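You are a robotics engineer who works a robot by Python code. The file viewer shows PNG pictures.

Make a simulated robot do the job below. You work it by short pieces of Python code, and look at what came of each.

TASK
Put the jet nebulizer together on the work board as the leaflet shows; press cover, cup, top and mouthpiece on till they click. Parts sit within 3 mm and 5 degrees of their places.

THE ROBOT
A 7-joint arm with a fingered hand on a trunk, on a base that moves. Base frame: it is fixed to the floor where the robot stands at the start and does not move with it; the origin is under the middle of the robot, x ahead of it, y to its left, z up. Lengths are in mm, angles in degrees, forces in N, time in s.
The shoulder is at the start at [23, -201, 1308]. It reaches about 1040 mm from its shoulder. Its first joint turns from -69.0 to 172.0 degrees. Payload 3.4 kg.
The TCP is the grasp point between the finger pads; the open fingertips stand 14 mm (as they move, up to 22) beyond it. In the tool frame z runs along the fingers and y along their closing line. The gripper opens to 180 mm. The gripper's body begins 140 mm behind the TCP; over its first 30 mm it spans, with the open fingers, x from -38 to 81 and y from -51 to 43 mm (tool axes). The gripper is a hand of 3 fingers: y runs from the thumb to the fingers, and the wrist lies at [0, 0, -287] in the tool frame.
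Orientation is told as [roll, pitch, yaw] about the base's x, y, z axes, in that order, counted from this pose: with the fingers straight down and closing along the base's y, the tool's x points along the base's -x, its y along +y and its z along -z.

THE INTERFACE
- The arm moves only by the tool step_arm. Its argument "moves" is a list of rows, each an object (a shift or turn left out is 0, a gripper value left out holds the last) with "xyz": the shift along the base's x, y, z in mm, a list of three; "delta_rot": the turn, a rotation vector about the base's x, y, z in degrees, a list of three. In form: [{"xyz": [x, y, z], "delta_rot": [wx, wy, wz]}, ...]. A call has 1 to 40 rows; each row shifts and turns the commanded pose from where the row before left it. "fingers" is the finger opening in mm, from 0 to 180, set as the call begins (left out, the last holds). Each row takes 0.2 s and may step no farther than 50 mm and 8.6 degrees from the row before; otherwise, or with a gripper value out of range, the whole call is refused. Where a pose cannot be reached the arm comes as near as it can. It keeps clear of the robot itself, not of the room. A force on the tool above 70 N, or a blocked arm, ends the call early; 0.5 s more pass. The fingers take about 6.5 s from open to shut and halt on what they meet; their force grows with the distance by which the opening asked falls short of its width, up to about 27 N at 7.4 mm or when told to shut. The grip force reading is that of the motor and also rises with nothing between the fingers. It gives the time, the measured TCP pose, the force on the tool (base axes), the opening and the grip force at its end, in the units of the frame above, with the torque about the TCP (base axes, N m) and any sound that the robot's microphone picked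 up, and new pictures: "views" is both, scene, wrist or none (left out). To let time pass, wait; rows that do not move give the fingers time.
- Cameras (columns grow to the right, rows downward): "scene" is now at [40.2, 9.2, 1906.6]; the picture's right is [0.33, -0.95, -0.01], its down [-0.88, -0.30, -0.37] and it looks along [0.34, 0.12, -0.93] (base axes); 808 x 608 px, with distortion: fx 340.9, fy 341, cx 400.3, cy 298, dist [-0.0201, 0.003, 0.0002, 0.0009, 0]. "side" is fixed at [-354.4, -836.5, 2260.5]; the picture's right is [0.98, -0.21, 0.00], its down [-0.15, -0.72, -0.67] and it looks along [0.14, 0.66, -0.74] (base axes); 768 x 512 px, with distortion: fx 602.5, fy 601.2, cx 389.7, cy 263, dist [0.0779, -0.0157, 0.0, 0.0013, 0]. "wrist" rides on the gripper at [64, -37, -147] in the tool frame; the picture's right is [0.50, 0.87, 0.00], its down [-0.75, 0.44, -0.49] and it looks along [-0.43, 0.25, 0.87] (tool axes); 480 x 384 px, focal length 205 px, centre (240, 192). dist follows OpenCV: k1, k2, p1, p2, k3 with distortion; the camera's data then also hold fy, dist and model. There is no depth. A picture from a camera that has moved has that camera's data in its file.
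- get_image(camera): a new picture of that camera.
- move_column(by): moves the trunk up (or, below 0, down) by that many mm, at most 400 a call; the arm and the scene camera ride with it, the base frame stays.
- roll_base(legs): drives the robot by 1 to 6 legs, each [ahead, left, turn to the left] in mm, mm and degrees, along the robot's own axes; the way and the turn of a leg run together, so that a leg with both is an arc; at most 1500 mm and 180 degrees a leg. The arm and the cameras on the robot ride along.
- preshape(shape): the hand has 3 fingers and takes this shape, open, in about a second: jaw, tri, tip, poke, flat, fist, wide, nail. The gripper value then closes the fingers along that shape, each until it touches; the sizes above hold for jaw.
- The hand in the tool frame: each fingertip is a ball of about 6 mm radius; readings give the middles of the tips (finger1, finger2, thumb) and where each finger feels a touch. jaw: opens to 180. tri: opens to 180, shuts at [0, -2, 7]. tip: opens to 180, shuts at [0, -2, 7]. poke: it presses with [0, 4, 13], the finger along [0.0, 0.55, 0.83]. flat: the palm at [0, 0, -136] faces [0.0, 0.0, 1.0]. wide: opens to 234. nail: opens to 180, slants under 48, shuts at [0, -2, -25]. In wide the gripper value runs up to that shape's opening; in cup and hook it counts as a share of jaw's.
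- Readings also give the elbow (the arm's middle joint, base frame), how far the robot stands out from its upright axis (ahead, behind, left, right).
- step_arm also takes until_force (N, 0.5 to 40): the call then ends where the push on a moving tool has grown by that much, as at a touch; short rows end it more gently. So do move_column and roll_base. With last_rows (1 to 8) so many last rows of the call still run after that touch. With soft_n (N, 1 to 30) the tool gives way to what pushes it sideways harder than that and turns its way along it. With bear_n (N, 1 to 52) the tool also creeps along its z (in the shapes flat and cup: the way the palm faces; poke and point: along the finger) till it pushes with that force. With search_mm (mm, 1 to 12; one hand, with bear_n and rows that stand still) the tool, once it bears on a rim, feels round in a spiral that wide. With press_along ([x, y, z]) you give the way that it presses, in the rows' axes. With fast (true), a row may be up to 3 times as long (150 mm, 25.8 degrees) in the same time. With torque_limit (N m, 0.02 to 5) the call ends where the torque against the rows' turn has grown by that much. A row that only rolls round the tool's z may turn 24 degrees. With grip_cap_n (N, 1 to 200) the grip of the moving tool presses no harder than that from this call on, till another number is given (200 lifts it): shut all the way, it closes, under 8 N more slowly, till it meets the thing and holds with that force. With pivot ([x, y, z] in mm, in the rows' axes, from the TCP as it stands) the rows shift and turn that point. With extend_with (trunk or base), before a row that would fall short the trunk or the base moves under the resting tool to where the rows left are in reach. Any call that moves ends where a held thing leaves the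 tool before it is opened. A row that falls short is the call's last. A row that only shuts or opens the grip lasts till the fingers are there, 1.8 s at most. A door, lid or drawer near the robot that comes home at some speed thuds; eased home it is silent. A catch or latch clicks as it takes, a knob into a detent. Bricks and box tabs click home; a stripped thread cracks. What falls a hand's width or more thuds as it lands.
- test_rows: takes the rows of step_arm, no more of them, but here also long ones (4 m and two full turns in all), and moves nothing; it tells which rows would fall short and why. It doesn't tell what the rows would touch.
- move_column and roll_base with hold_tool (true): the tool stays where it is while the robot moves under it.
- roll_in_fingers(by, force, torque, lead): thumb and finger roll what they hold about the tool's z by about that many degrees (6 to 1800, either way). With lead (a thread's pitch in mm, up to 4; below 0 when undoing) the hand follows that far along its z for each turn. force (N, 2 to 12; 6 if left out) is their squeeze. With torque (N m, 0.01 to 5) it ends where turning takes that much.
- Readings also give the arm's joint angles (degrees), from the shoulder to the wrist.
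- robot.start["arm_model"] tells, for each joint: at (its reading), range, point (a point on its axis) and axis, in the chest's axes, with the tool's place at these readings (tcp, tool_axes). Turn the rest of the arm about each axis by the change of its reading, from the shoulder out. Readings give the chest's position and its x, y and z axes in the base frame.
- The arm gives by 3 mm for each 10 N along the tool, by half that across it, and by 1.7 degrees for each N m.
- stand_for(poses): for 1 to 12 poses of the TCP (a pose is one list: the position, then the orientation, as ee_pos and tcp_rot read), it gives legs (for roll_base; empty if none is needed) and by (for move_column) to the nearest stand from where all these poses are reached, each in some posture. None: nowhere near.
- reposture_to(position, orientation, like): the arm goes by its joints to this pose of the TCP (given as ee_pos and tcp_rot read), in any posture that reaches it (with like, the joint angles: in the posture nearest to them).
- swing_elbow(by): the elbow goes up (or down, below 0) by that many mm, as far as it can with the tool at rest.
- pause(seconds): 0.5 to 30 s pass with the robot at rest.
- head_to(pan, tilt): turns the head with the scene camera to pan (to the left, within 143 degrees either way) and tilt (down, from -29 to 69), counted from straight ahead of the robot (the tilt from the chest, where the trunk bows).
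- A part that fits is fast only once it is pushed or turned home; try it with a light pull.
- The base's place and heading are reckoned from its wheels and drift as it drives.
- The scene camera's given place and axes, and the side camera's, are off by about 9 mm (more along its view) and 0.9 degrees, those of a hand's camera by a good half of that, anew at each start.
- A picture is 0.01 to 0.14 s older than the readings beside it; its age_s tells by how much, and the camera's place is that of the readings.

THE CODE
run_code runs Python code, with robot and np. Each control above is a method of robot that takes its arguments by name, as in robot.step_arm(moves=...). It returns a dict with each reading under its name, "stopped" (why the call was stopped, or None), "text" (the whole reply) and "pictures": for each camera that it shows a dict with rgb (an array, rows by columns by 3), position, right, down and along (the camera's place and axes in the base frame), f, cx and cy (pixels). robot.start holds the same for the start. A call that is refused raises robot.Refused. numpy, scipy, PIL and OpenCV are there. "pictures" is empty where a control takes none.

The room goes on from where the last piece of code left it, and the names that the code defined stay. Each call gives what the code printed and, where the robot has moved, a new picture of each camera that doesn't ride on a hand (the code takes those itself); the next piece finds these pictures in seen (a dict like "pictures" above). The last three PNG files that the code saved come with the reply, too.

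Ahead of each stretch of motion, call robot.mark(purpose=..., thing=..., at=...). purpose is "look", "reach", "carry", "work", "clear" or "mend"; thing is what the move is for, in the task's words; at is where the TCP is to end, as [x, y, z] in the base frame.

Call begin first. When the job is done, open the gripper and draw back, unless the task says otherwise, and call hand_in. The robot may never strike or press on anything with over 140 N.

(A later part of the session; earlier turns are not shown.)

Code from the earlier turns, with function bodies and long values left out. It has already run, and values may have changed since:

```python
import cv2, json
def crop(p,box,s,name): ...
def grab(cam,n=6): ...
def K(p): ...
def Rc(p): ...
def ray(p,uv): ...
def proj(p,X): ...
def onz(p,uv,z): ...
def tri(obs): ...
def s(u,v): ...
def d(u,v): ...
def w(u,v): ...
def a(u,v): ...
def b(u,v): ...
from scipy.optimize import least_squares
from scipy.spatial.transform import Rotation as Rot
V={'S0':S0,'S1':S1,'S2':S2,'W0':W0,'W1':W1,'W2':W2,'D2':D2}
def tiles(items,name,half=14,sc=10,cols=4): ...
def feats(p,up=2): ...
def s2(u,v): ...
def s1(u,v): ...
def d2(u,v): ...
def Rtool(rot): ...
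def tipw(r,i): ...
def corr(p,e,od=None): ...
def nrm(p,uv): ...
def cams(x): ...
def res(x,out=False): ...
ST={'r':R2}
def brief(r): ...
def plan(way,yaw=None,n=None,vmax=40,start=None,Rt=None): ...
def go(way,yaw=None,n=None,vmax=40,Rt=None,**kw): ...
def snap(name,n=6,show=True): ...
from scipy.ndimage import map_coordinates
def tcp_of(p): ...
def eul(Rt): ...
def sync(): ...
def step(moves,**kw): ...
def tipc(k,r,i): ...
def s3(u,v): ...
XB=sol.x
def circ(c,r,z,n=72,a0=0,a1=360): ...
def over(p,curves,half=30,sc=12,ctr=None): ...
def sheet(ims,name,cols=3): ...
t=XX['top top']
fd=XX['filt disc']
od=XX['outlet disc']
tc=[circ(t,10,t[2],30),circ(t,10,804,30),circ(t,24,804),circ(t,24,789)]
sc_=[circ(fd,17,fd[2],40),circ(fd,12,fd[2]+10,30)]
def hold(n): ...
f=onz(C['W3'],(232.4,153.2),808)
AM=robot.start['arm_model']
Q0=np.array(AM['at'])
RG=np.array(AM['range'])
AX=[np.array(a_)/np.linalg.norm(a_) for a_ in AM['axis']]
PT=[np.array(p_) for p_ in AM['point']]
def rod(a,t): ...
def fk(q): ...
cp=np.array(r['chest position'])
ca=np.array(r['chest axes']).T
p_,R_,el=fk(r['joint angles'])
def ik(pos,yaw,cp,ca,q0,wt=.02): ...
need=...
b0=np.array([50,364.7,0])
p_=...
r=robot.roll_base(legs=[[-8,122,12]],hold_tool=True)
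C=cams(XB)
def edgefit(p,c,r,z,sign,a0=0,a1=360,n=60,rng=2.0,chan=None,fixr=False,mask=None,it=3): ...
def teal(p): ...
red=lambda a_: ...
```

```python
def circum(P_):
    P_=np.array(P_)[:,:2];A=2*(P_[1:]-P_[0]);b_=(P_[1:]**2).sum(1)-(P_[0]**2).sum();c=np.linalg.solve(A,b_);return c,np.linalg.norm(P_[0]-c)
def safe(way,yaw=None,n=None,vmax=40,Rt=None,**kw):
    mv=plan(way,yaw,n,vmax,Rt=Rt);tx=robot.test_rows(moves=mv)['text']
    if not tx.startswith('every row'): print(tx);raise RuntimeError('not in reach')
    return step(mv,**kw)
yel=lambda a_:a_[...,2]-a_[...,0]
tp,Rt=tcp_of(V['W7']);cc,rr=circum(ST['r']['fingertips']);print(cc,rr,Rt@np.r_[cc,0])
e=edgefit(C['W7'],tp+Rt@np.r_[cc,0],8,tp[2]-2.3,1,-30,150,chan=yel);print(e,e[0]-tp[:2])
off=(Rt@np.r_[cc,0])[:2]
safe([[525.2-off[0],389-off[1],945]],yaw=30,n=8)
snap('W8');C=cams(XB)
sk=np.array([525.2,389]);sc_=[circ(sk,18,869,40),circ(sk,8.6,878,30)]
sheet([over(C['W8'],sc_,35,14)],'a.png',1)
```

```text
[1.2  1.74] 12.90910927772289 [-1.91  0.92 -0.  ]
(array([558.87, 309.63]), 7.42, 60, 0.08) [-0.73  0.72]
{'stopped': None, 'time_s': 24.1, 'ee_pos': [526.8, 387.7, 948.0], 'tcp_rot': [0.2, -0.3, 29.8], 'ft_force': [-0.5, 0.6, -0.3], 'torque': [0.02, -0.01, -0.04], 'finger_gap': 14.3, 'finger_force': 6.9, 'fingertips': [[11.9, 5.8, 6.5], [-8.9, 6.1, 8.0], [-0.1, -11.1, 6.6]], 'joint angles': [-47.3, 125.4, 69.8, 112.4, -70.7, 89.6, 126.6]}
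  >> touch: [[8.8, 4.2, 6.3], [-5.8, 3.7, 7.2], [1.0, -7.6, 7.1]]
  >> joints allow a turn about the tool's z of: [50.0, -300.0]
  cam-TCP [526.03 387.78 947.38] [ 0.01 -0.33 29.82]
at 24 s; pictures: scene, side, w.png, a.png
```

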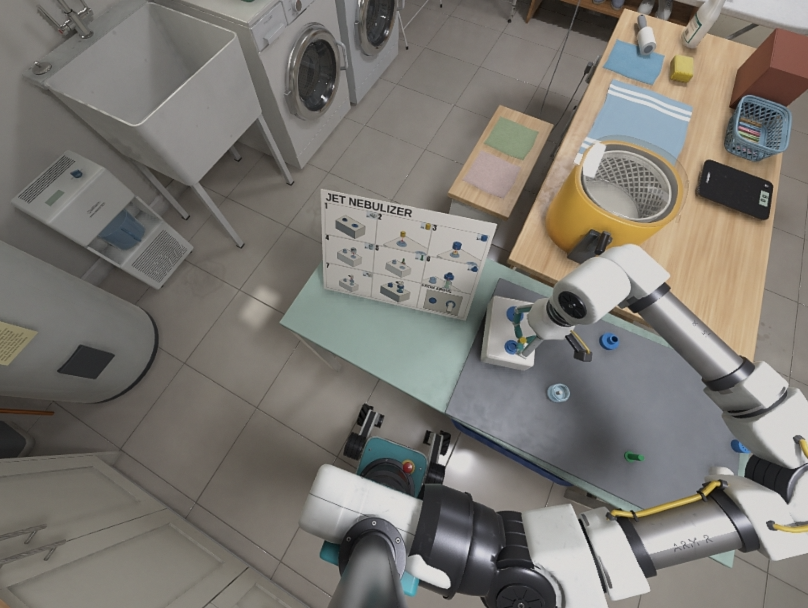

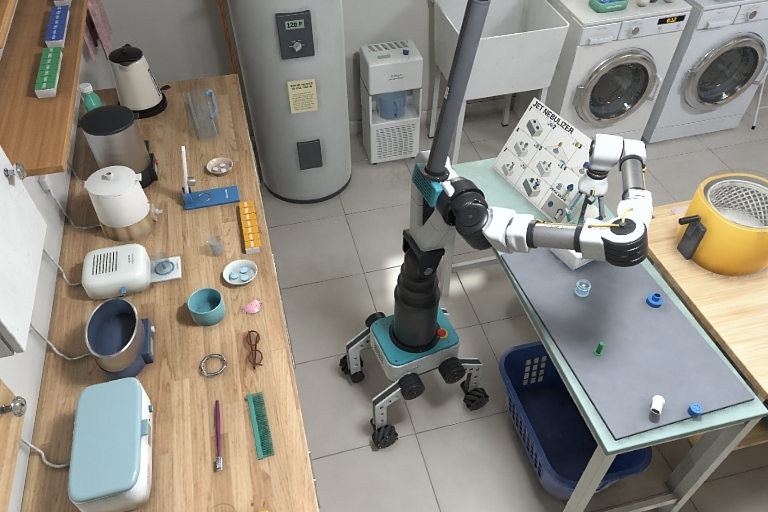

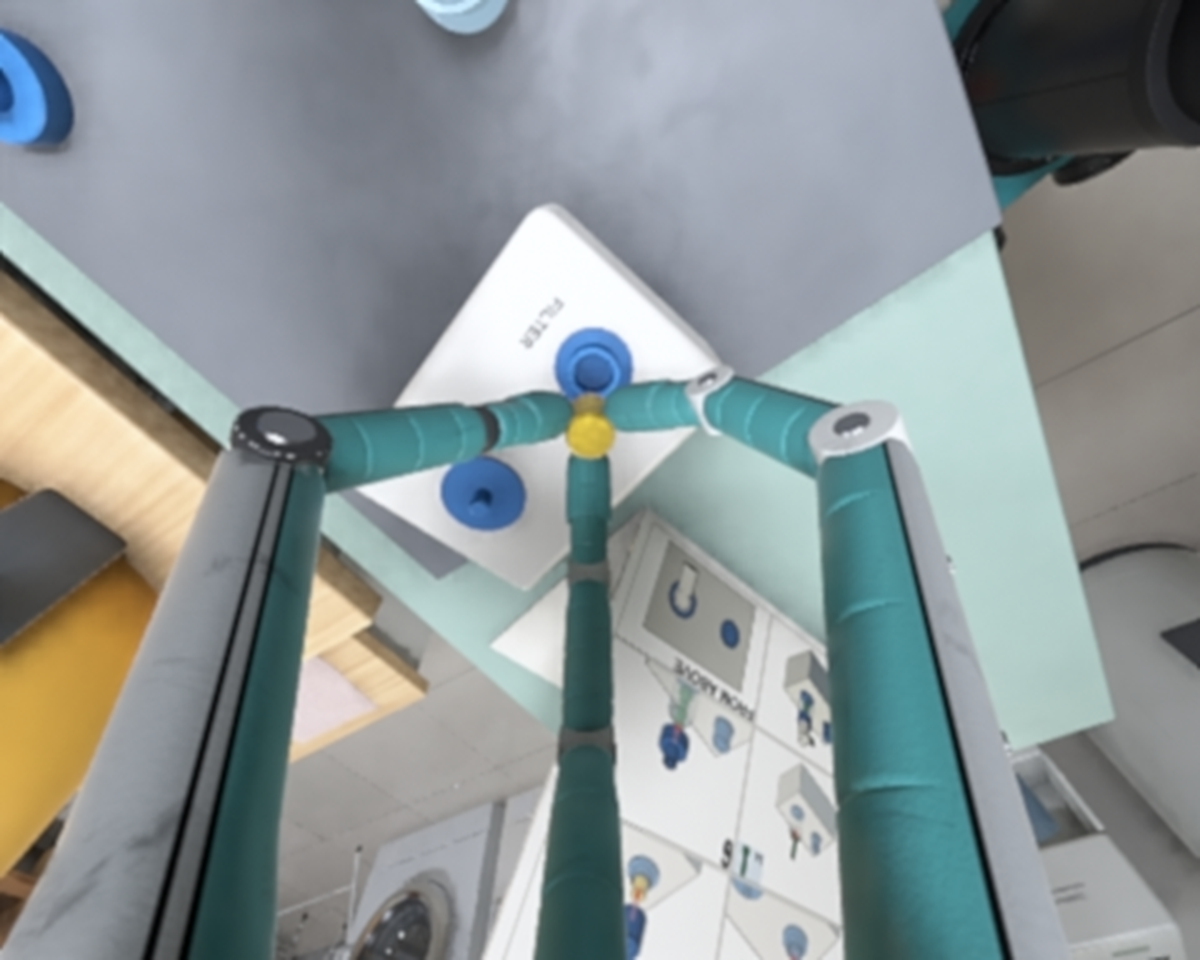

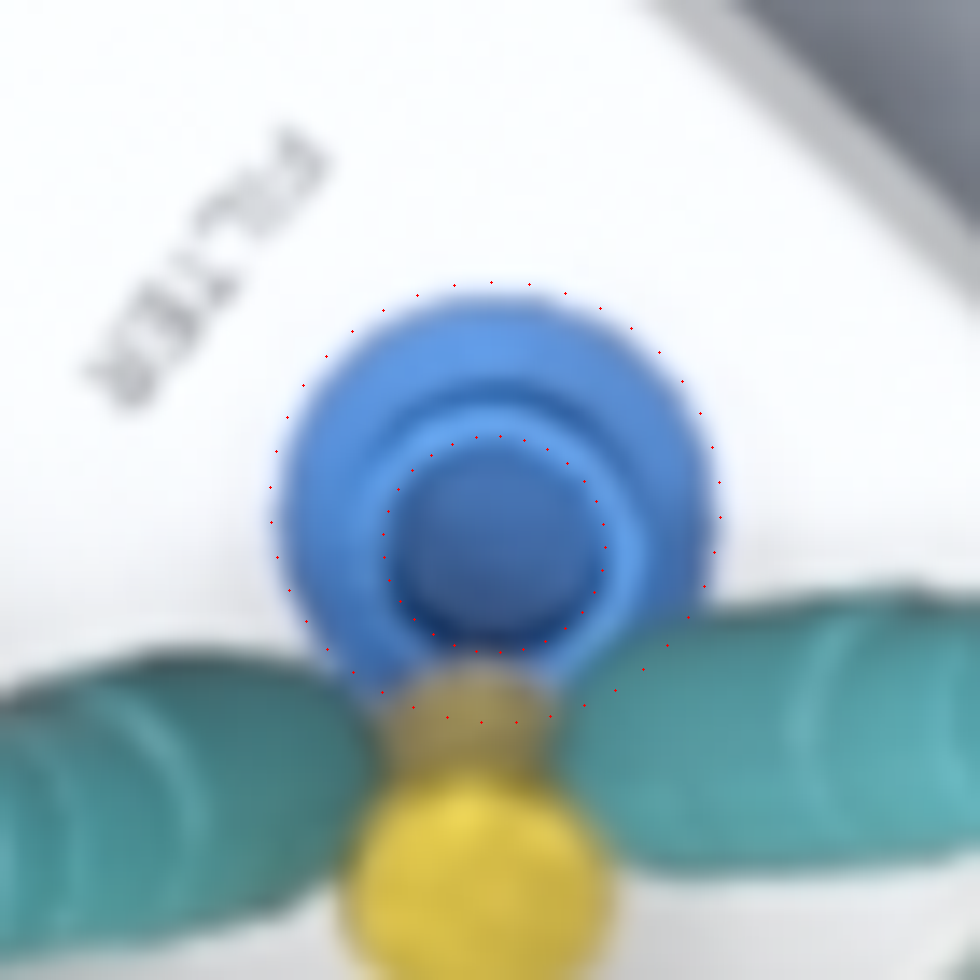

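```python
p=C['W8'];m=teal(p);tp,Rt=tcp_of(V['W8'])
h=edgefit(p,sk,8.6,878,1,mask=m);print('hole',h,'disc',edgefit(p,sk,17.5,869,1,130,350,chan=red,mask=m),'out',edgefit(p,[608.6,417],22,869,1,chan=red,mask=m,rng=3))
e=edgefit(p,tp+[-.7,.7,0],7.5,tp[2]-2.3,1,-40,160,chan=yel);print(e,e[0]-tp[:2])
e2=edgefit(p,tp+[-.7,.7,0],7.5,tp[2]-2.3,-1,0,360,chan=red);print(e2,e2[0]-tp[:2])
print('on table',edgefit(C['W4'],f,7.5,808,-1,0,360,chan=red),edgefit(C['W3'],f,7.5,808,-1,0,360,chan=red))
off=e2[0]-tp[:2];sk=h[0]
safe([[*(sk-off),901]],yaw=30,n=7)
snap('W9',show=False);C=cams(XB);tp,Rt=tcp_of(V['W9'])
print('err',tp[:2]+off-sk)
sheet([over(C['W9'],[circ(sk,17.5,869,40),circ(sk,8.6,878,30),circ(tp[:2]+off,7.7,tp[2]-2.3,30),circ(tp[:2]+off,7.7,tp[2]-18.3,30)],35,14)],'a.png',1)
```

```text
hole (array([525.34, 389.47]), 8.72, 57, 0.2) disc (array([525.38, 389.56]), 17.53, 59, 0.13) out (array([608.57, 418.28]), 21.99, 46, 0.28)
(array([525.36, 388.52]), 7.36, 60, 0.14) [-0.68  0.74]
(array([525.41, 388.6 ]), 7.58, 53, 0.52) [-0.63  0.82]
on table (array([703.99, -36.36]), 8.09, 60, 0.31) (array([704.35, -35.99]), 8.29, 60, 0.09)
{'stopped': None, 'time_s': 25.8, 'ee_pos': [527.7, 389.4, 901.6], 'tcp_rot': [0.1, 0.3, 30.2], 'ft_force': [-0.2, 0.6, -0.1], 'torque': [0.0, 0.0, 0.02], 'finger_gap': 13.9, 'finger_force': 7.3, 'fingertips': [[11.9, 5.8, 6.5], [-9.9, 5.0, 7.6], [-0.1, -11.1, 6.6]], 'joint angles': [-47.8, 126.1, 63.5, 114.0, -73.1, 83.3, 126.3]}
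  >> touch: [[7.9, 3.7, 6.3], [-6.0, 2.9, 6.5], [0.8, -7.2, 6.6]]
  >> joints allow a turn about the tool's z of: [50.0, -300.0]
  cam-TCP [527.21 390.11 900.22] [ 0.11  0.22 30.32]
err [1.24 1.46]
at 26 s; pictures: scene, side, a.png
```

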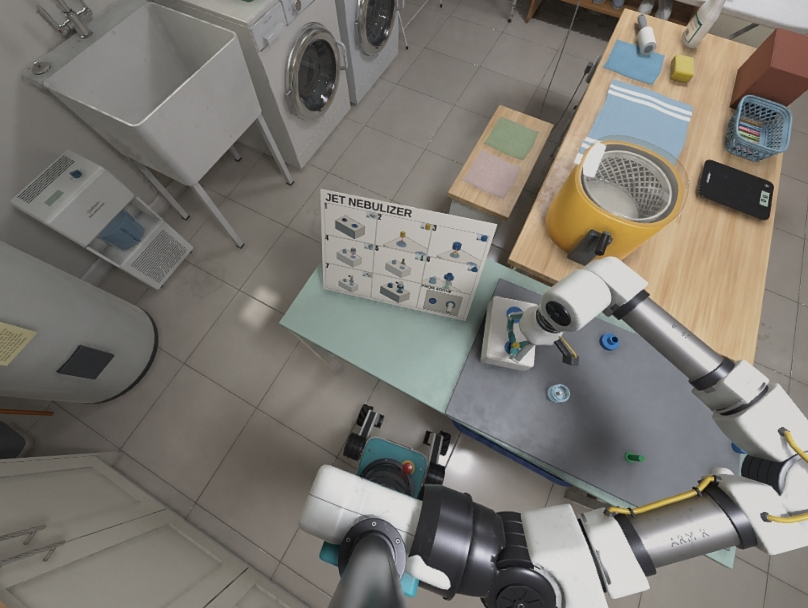

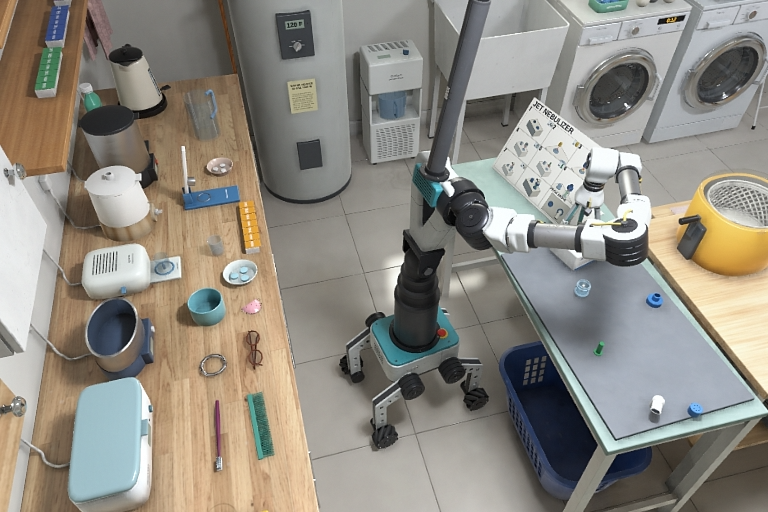

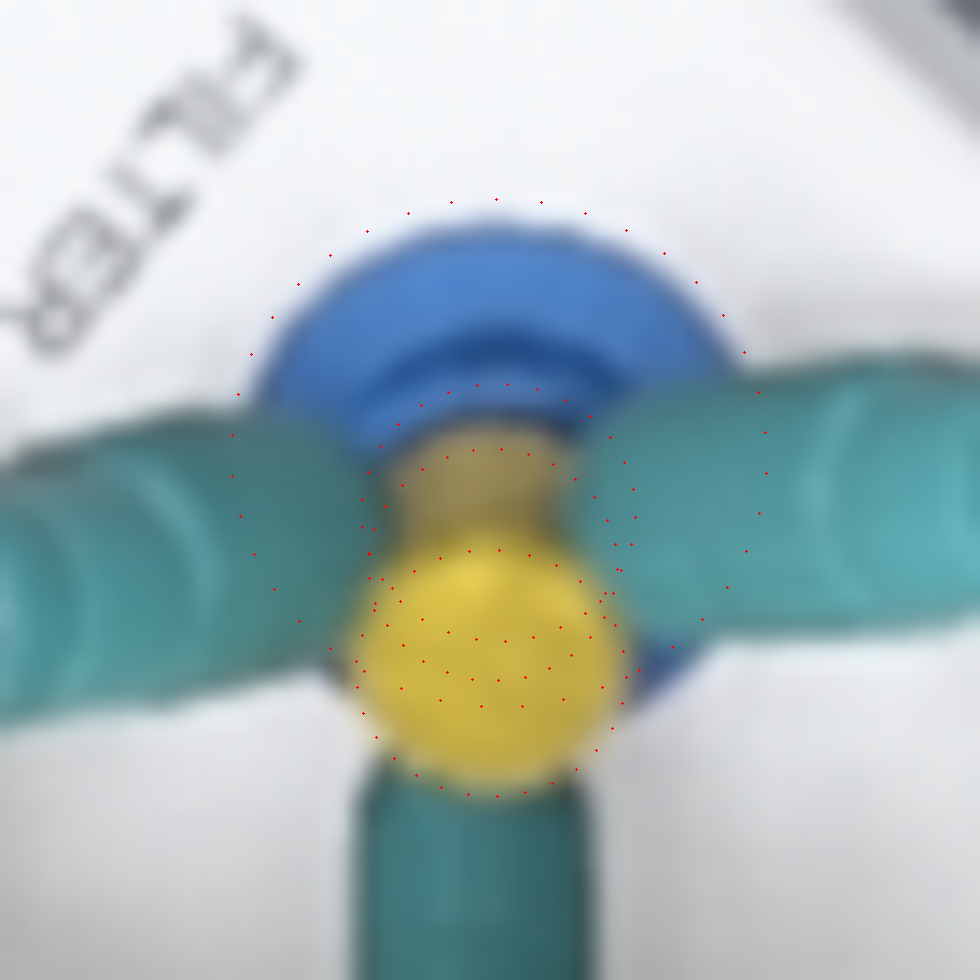

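```python
p=C['W9'];m=teal(p)
dd=edgefit(p,sk,17.5,869,1,175,305,chan=red,fixr=True,rng=2.5);print(dd,edgefit(p,sk,17.5,869,1,175,305,chan=red,rng=2.5))
print('out',edgefit(p,[608.6,418],22,869,1,chan=red,mask=m,rng=3))
print('ftop',edgefit(p,tp[:2]+off,8,tp[2]-2.3,1,0,360,chan=yel),edgefit(p,tp[:2]+off,8,tp[2]-2.3,-1,150,330,chan=red,fixr=True))
print('fbot',edgefit(p,tp[:2]+off,8,tp[2]-18.3,-1,205,275,chan=red,fixr=True),edgefit(C['W4'],f,8,792,1,200,280,fixr=True))
print('yel on table',edgefit(C['W4'],f,8,808,1,0,360,chan=yel))
crop(V['W9'],(0,0,480,384),2.5,'w.png')
```

```text
(array([525.9 , 390.87]), 17.5, 60, 0.08) (array([525.8 , 390.64]), 17.3, 60, 0.07)
out (array([608.91, 419.51]), 22.31, 60, 0.33)
ftop (array([526.31, 390.21]), 7.78, 60, 0.21) (array([526.74, 390.87]), 8.0, 60, 0.4)
fbot (array([525.81, 390.02]), 8.0, 60, 0.06) (array([703.83, -36.32]), 8.0, 60, 0.07)
yel on table (array([703.82, -36.49]), 7.93, 60, 0.17)
at 26 s; pictures: w.png
```

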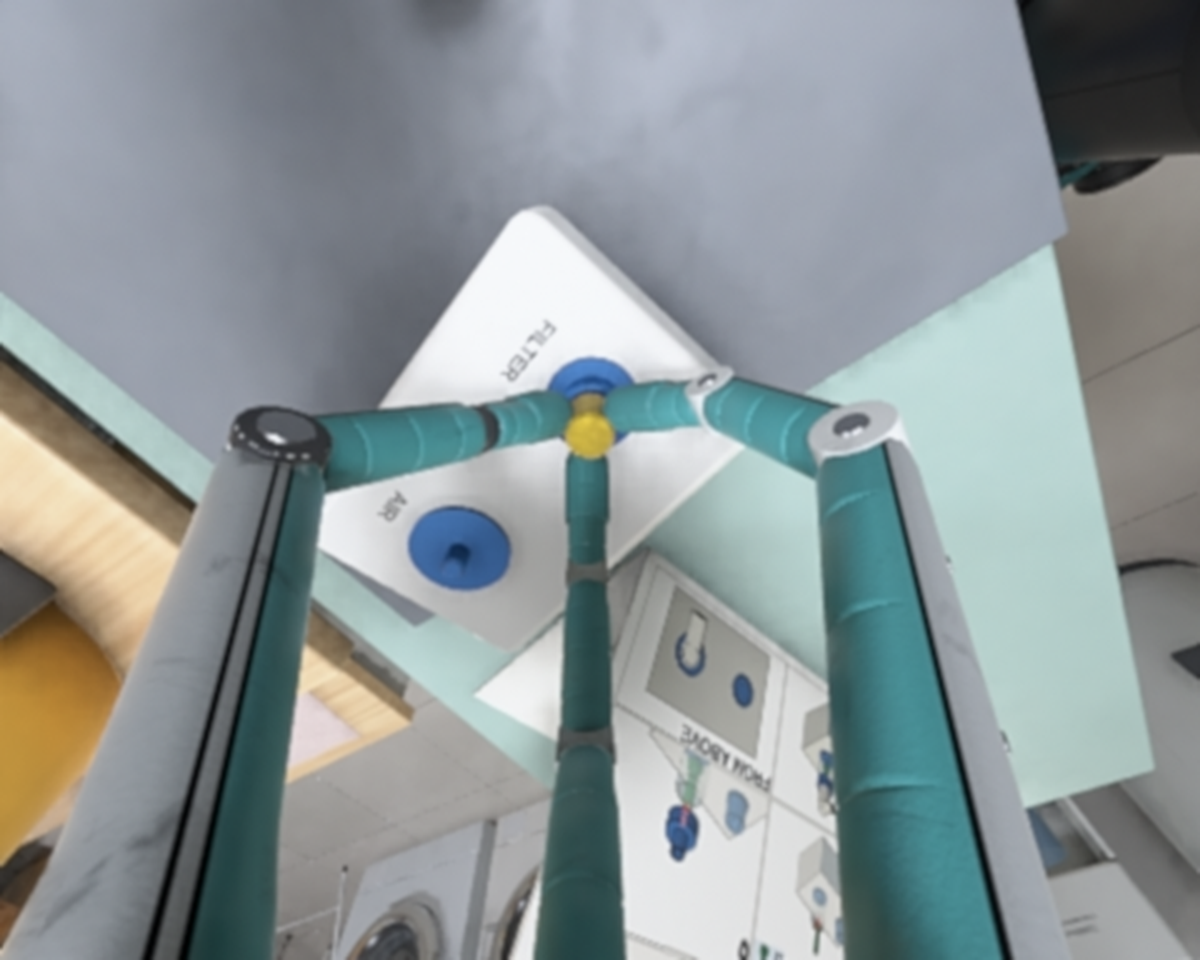

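```python
step([{'xyz':[0,.4,-2.5]}]+[{'xyz':[0,0,-2]}]*3+[{'xyz':[0,0,-1.2]}]*3,until_force=3)
snap('W10',show=False);C=cams(XB);tp,Rt=tcp_of(V['W10']);V['S10']=grab('scene');C=cams(XB)
cs=[circ(sk,17.5,869,40),circ(sk,8.6,878,30)]
sheet([over(C['W10'],cs,35,10),over(C['S10'],cs,14,25)],'a.png',2)
```

```text
{'stopped': "stopped in row 6: the force on the tool changed by as much as was asked; the commanded pose now lies on the row's line, as far along as the tool got", 'time_s': 27.5, 'ee_pos': [527.6, 391.1, 893.4], 'tcp_rot': [0.1, 0.2, 30.2], 'ft_force': [1.1, 0.3, -0.2], 'torque': [0.0, 0.0, -0.01], 'finger_gap': 14.3, 'finger_force': 7.5, 'fingertips': [[11.1, 6.8, 5.2], [-9.9, 5.0, 7.6], [0.2, -11.0, 5.6]], 'joint angles': [-48.2, 126.1, 62.9, 114.3, -73.7, 82.4, 126.5]}
  >> touch: [[8.4, 3.6, 6.1], [-5.8, 3.5, 7.3], [0.8, -6.7, 7.2]]
  >> joints allow a turn about the tool's z of: [50.0, -300.0]
  >> stopped in row 6: the force on the tool changed by as much as was asked; the commanded pose now lies on the row's line, as far along as the tool got
  cam-TCP [527.97 389.96 892.98] [ 0.18  0.21 30.29]
at 27 s; pictures: scene, side, a.png
```

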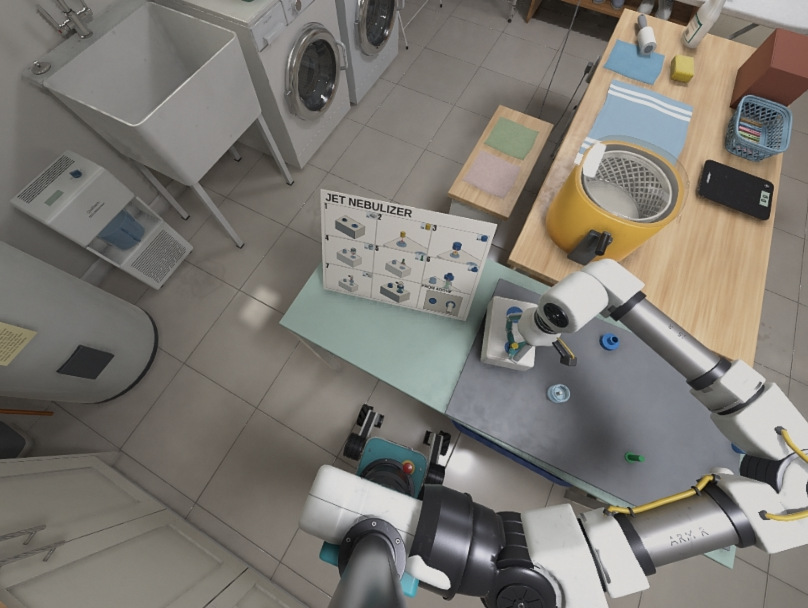

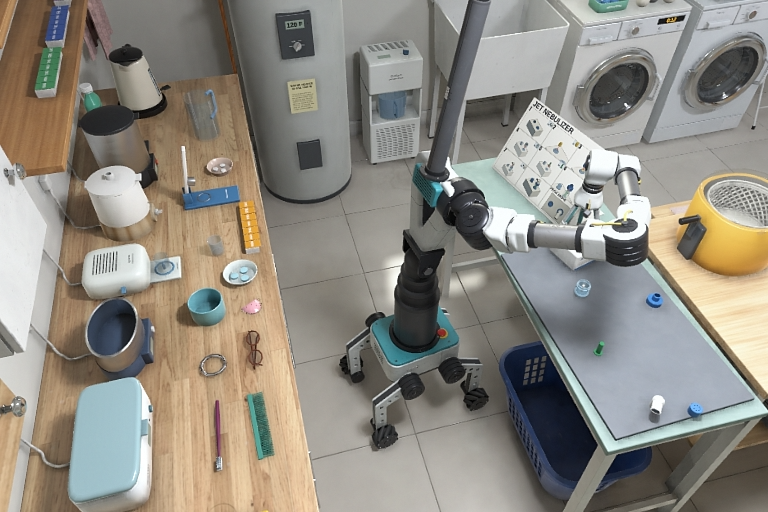

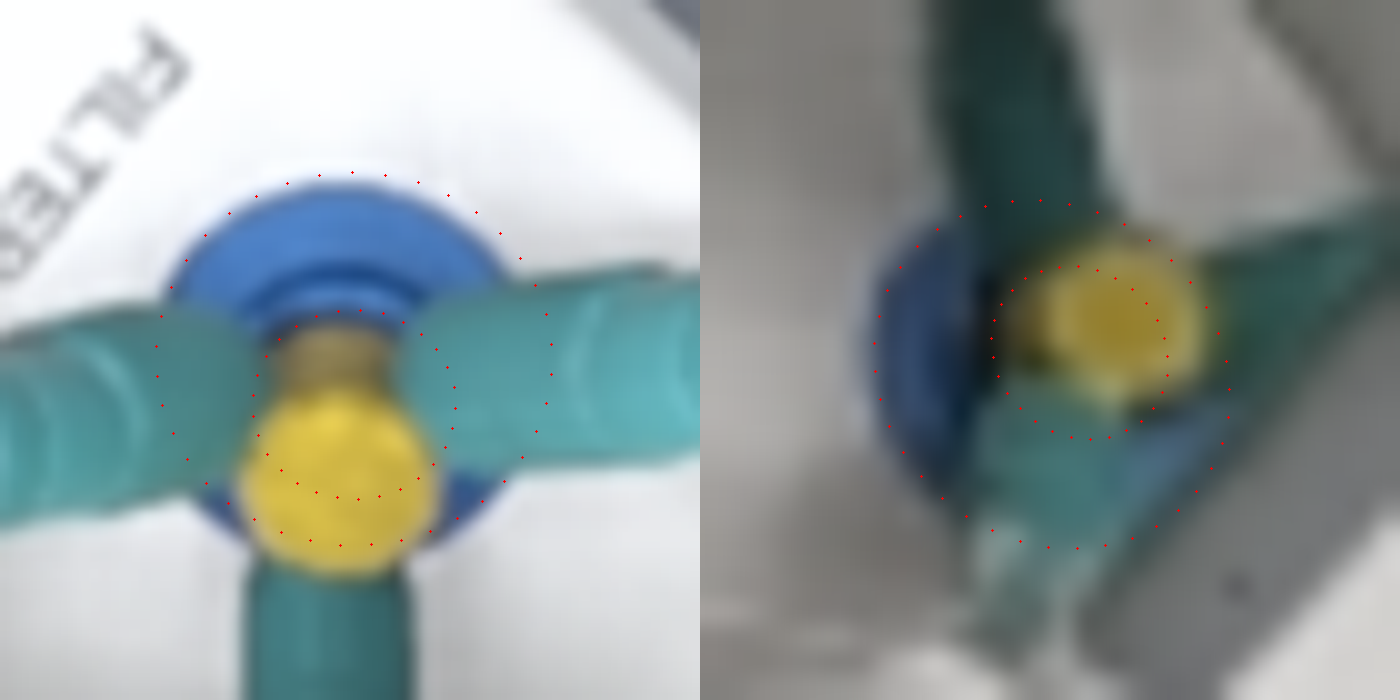

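```python
p=C['W10'];m=teal(p)
print(edgefit(p,sk+[.8,.4],17.4,869,1,0,360,chan=red,mask=m,rng=2,n=120))
print('hole near edge',edgefit(p,sk+[.8,.4],8.7,878,1,205,275,fixr=True,rng=1.5))
print('ftop',edgefit(p,tp[:2]+off,8,tp[2]-2.3,1,0,360,chan=yel))
print('out',edgefit(p,[608.6,418],22,869,1,chan=red,mask=m,rng=3))
for z in [884,886,888,890,892]:
    print(z,edgefit(p,tp[:2]+off+(890.7-z)*np.array([.25,.43]),8,z,1,0,360,chan=yel),edgefit(C['S10'],sk+[1,0],8,z,1,0,360,chan=yel,rng=3))
```

```text
(array([527.02, 390.18]), 17.98, 52, 0.17)
hole near edge (array([526.26, 388.57]), 8.7, 60, 0.06)
ftop (array([527.1, 390.2]), 7.83, 60, 0.16)
out (array([609.77, 418.33]), 22.3, 60, 0.31)
884 (array([528.69, 392.8 ]), 8.18, 60, 0.17) (array([527.74, 388.12]), 7.59, 60, 0.35)
886 (array([528.22, 392.01]), 8.08, 60, 0.17) (array([526.98, 388.48]), 7.58, 60, 0.35)
888 (array([527.74, 391.24]), 7.97, 60, 0.17) (array([526.23, 388.81]), 7.55, 60, 0.35)
890 (array([527.26, 390.46]), 7.87, 60, 0.17) (array([525.47, 389.15]), 7.53, 60, 0.35)
892 (array([526.78, 389.68]), 7.76, 60, 0.16) (array([524.71, 389.51]), 7.52, 60, 0.34)
at 27 s; pictures: none, as the robot has not moved
```

```python
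step([{'xyz':[-.3,-.3,-1.2]},{'xyz':[0,0,-1]}]+hold(3))
snap('W11',show=False);C=cams(XB);tp,Rt=tcp_of(V['W11']);V['S11']=grab('scene');C=cams(XB)
sheet([over(C['W11'],cs,35,10),over(C['S11'],cs,14,25)],'a.png',2)
```

```text
{'stopped': None, 'time_s': 28.5, 'ee_pos': [526.8, 390.8, 892.0], 'tcp_rot': [0.0, 0.0, 30.3], 'ft_force': [0.5, 2.1, 2.9], 'torque': [0.05, -0.03, 0.01], 'finger_gap': 14.3, 'finger_force': 7.5, 'fingertips': [[11.1, 6.8, 5.2], [-9.9, 5.0, 7.6], [0.2, -11.0, 5.6]], 'joint angles': [-48.3, 126.1, 62.8, 114.4, -73.8, 82.2, 126.5]}
  >> mean force: [0.81, 1.61, 1.98]
  >> touch: [[8.3, 3.8, 6.0], [-6.7, 4.5, 9.7], [0.8, -7.8, 6.3]]
  >> joints allow a turn about the tool's z of: [50.0, -300.0]
  cam-TCP [526.51 390.23 892.65] [ 0.08  0.09 30.36]
at 29 s; pictures: scene, side, a.png
```

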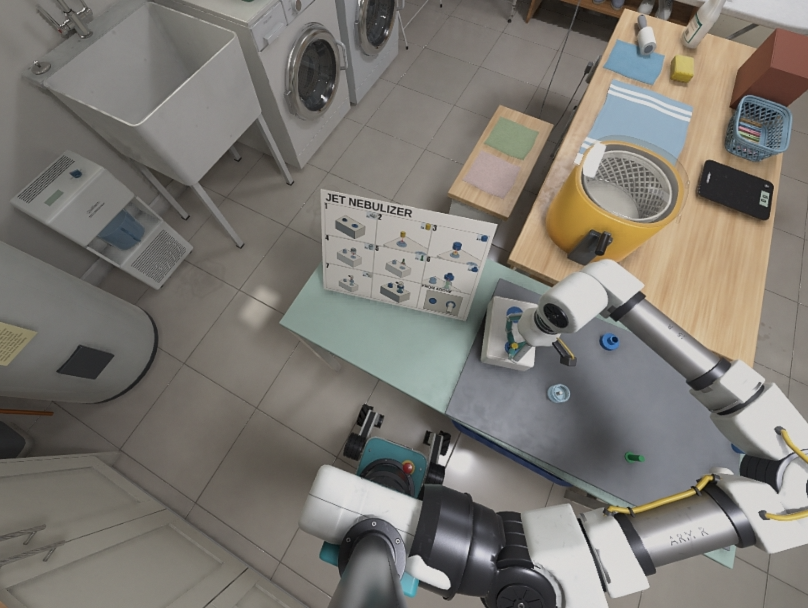

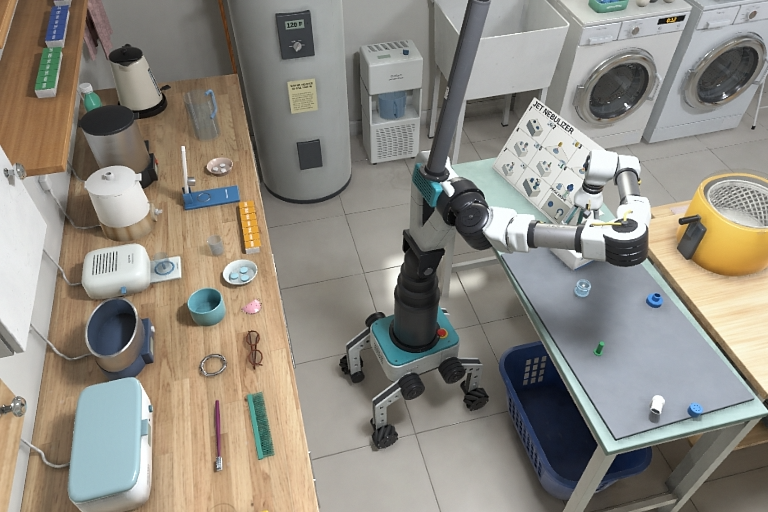

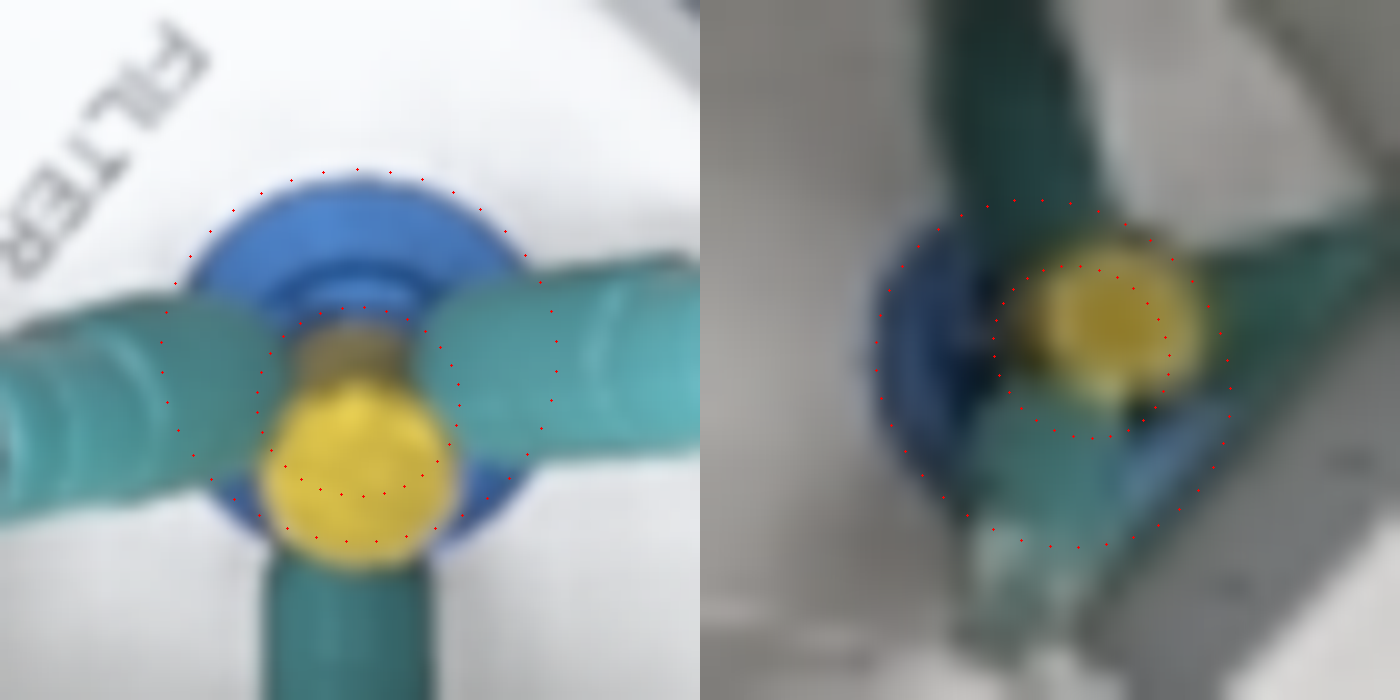

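```python
robot.mark(purpose="clear",thing="filter",at=[526,390,940])
step([{'xyz':[0,0,.5]}],fingers=26)
safe([[526,390,940]],n=5,fingers=46)
snap('W12',show=False);V['S12']=grab('scene');C=cams(XB);tp,Rt=tcp_of(V['W12'])
cs2=cs+[circ(sk,8,886,30)]
sheet([over(C['W12'],cs2,25,14),over(C['S12'],cs2,14,25)],'a.png',2)
```

```text
{'stopped': None, 'time_s': 29.9, 'ee_pos': [527.0, 388.7, 892.1], 'tcp_rot': [0.0, 0.1, 30.3], 'ft_force': [0.4, -0.1, -0.2], 'torque': [-0.01, 0.0, 0.01], 'finger_gap': 27.6, 'finger_force': 0.0, 'fingertips': [[15.5, 9.2, 7.1], [-17.5, 9.6, 7.0], [0.6, -19.7, 7.0]], 'joint angles': [-48.2, 126.0, 62.7, 114.3, -73.8, 82.3, 126.4]}
  >> joints allow a turn about the tool's z of: [50.0, -300.0]
  cam-TCP [526.57 389.08 891.87] [ 0.02  0.22 30.3 ]
{'stopped': None, 'time_s': 31.4, 'ee_pos': [524.9, 390.8, 938.7], 'tcp_rot': [0.0, 0.1, 30.3], 'ft_force': [0.1, -0.2, 0.1], 'torque': [-0.03, 0.0, -0.01], 'finger_gap': 47.3, 'finger_force': 0.0, 'fingertips': [[25.8, 14.5, 7.7], [-26.2, 14.8, 6.4], [0.1, -29.5, 6.5]], 'joint angles': [-43.4, 126.8, 63.7, 112.7, -69.1, 86.1, 125.3]}
  >> joints allow a turn about the tool's z of: [50.0, -300.0]
  cam-TCP [523.68 391.01 939.54] [ 0.16  0.24 30.35]
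at 31 s; pictures: scene, side, a.png
```

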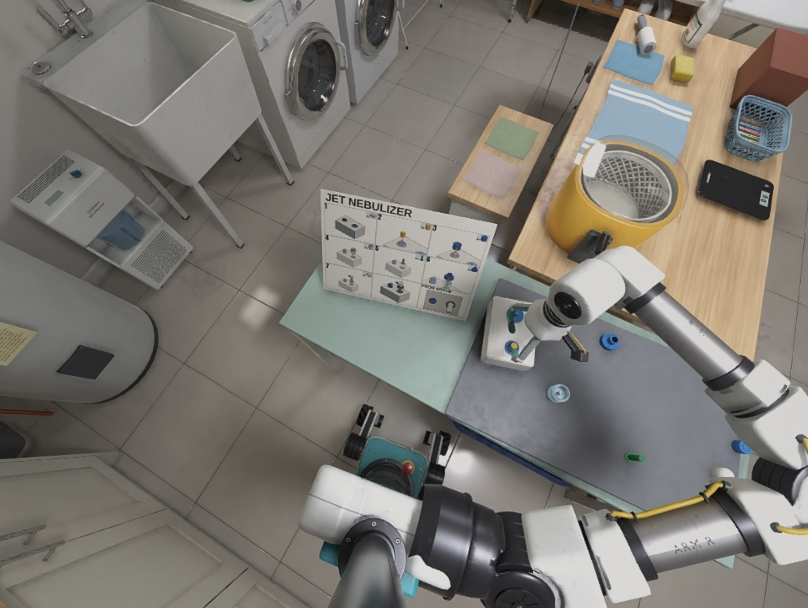

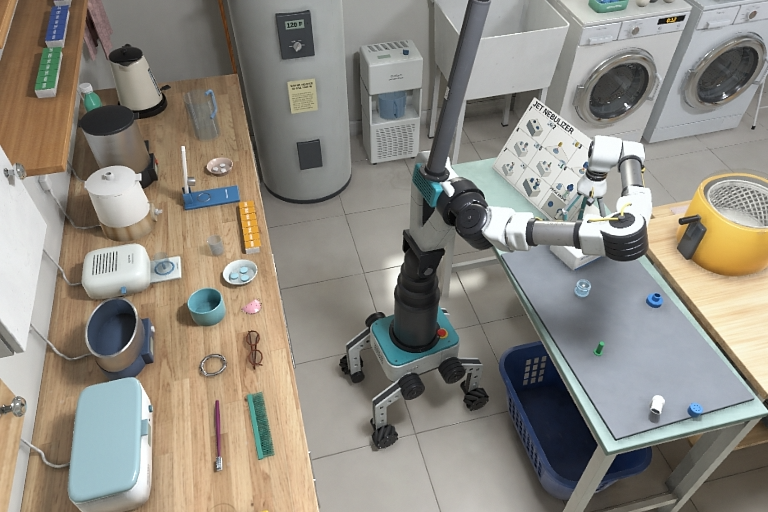

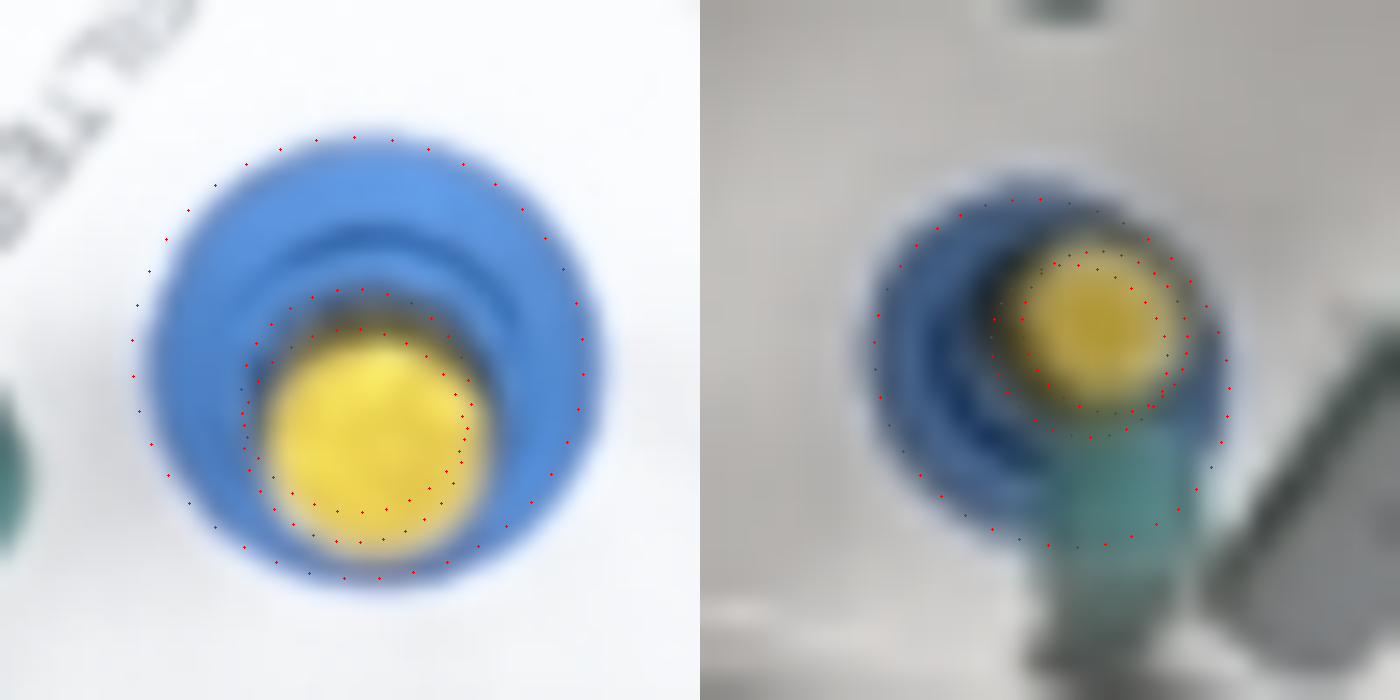

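```python
p=C['W12'];print(edgefit(p,sk+[-1,1],17.5,869,1,100,380,chan=red),edgefit(p,sk+[-1,1],8,887,1,chan=yel))
robot.mark(purpose="reach",thing="cover",at=[613,-209,812])
safe([[590,-100,945],[612,-209,868]],yaw=30,n=22,fingers=52)
snap('W13');C=cams(XB)
cv_=np.array([613,-209.])
sheet([over(C['W13'],[circ(cv_,16,813),circ(cv_,16,792)],30,14)],'a.png',1)
```

```text
(array([524.35, 390.45]), 17.79, 60, 0.14) (array([523.89, 390.25]), 8.29, 51, 0.32)
{'stopped': None, 'time_s': 36.6, 'ee_pos': [615.7, -208.9, 867.5], 'tcp_rot': [-0.3, 0.1, 29.8], 'ft_force': [-0.2, 0.6, -0.1], 'torque': [0.02, -0.02, -0.02], 'finger_gap': 53.3, 'finger_force': 0.1, 'fingertips': [[27.5, 16.5, 6.5], [-26.8, 16.1, 7.0], [0.8, -31.7, 7.0]], 'joint angles': [-40.5, 96.8, 53.6, 43.6, -89.4, 94.4, 31.1]}
  >> joints allow a turn about the tool's z of: [140.0, -200.0]
  cam-TCP [ 617.21 -210.07  866.65] [-0.4   0.09 29.82]
at 37 s; pictures: scene, side, w.png, a.png
```

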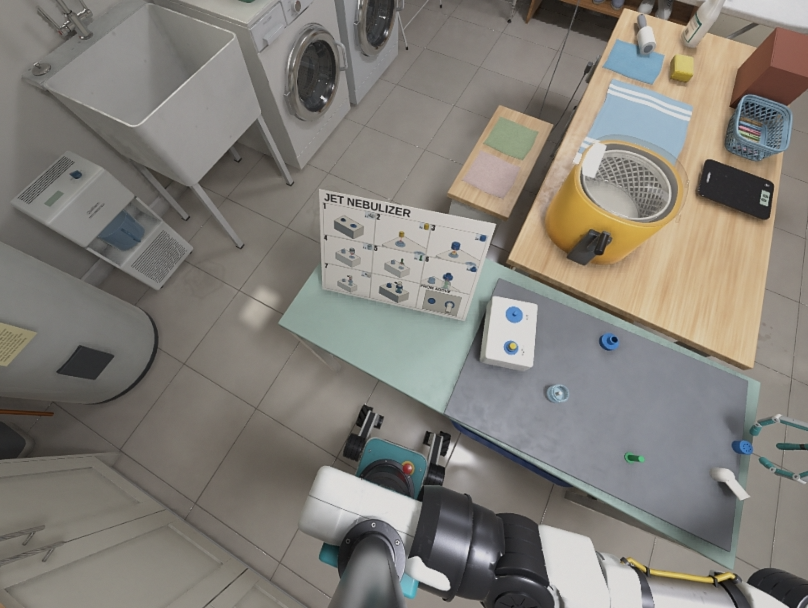

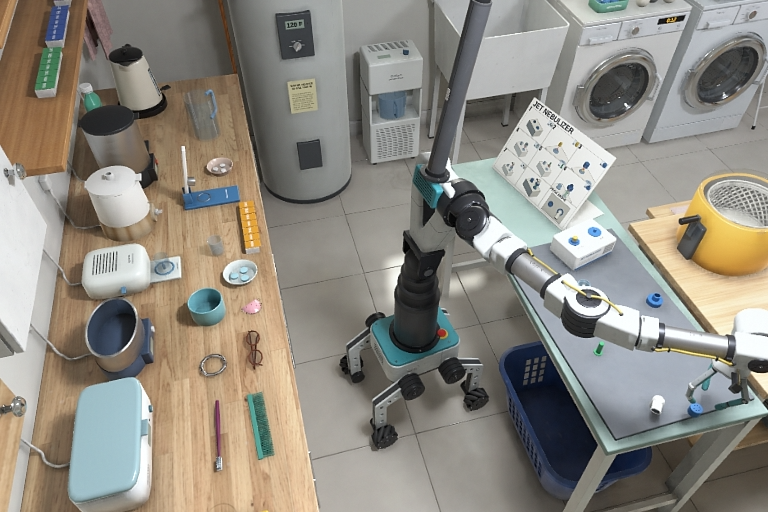

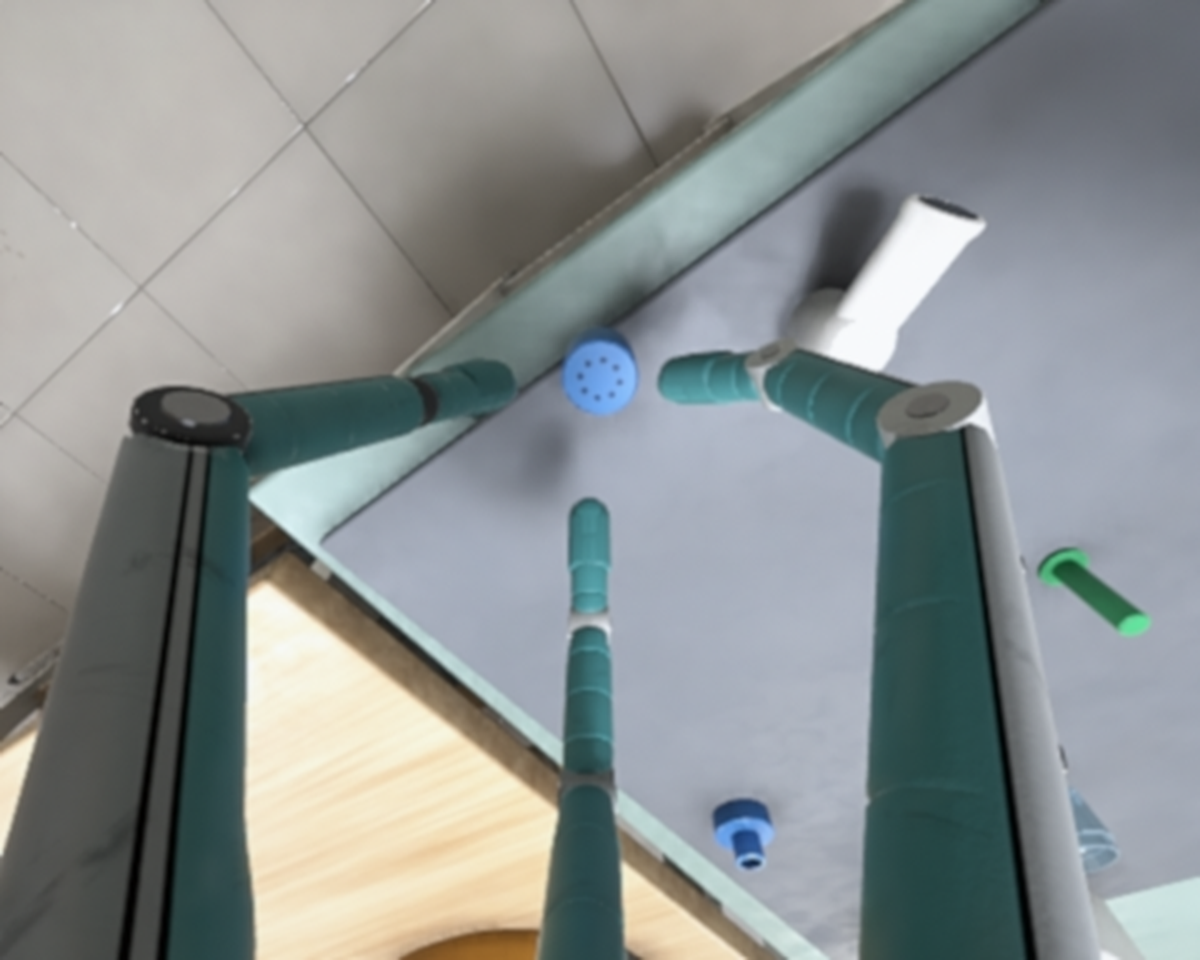

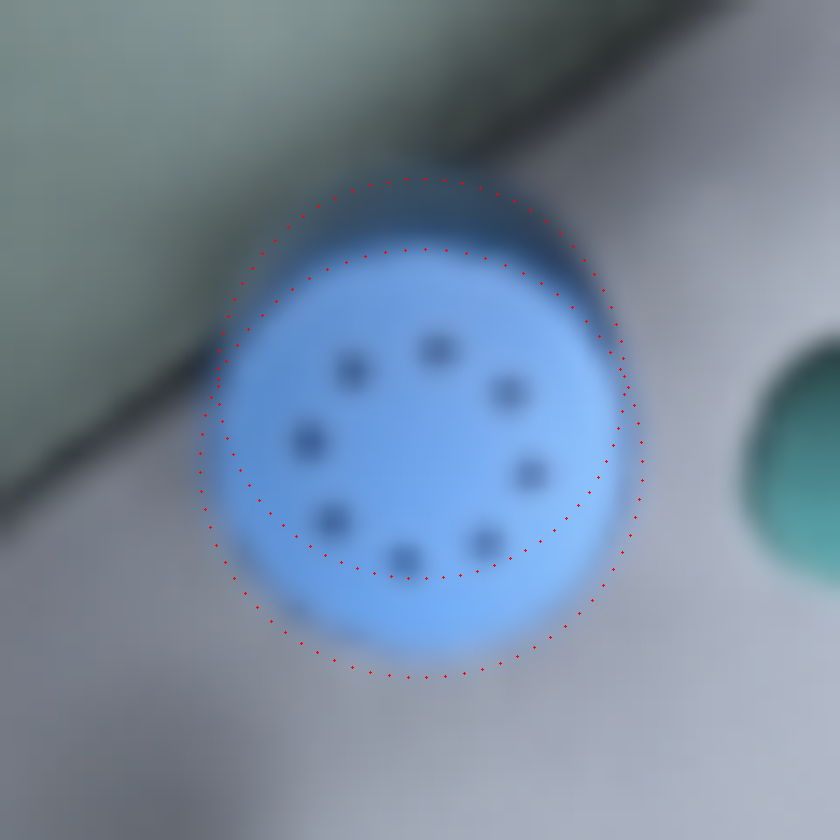

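```python
blu=lambda a_:a_[...,2]
bl2=lambda a_:a_[...,2]-a_[...,0]
e=edgefit(C['W13'],cv_,15.3,813,-1,chan=bl2);print(e,edgefit(C['W13'],cv_,15.3,813,-1,chan=blu))
V['S13']=grab('scene')
cv_=e[0]
safe([[cv_[0],cv_[1]+.3,813.5]],yaw=30,n=7,fingers=42)
snap('W14',show=False);C=cams(XB);tp,Rt=tcp_of(V['W14'])
e=edgefit(C['W14'],cv_,15.3,813,-1,chan=bl2);print(e,e[0]-tp[:2])
sheet([over(C['W14'],[circ(e[0],e[1],813),circ(e[0],e[1],792),np.array([tipc('W14',ST['r'],i) for i in range(3)])],45,10)],'a.png',1)
```

```text
(array([ 612.2, -210.2]), 15.53, 60, 0.18) (array([ 612.31, -210.26]), 14.79, 60, 0.37)
{'stopped': None, 'time_s': 38.3, 'ee_pos': [611.8, -209.0, 814.7], 'tcp_rot': [0.3, -0.1, 29.8], 'ft_force': [-0.2, 0.4, -0.3], 'torque': [-0.04, 0.04, 0.0], 'finger_gap': 42.1, 'finger_force': 0.2, 'fingertips': [[23.8, 13.8, 6.9], [-22.2, 13.1, 6.7], [0.2, -27.2, 7.4]], 'joint angles': [-45.7, 95.2, 50.1, 45.1, -83.7, 87.7, 31.2]}
  >> joints allow a turn about the tool's z of: [140.0, -200.0]
  cam-TCP [ 610.99 -209.58  813.31] [ 0.37 -0.24 29.89]
(array([ 611.1 , -209.52]), 15.39, 60, 0.19) [0.11 0.06]
at 38 s; pictures: scene, side, a.png
```

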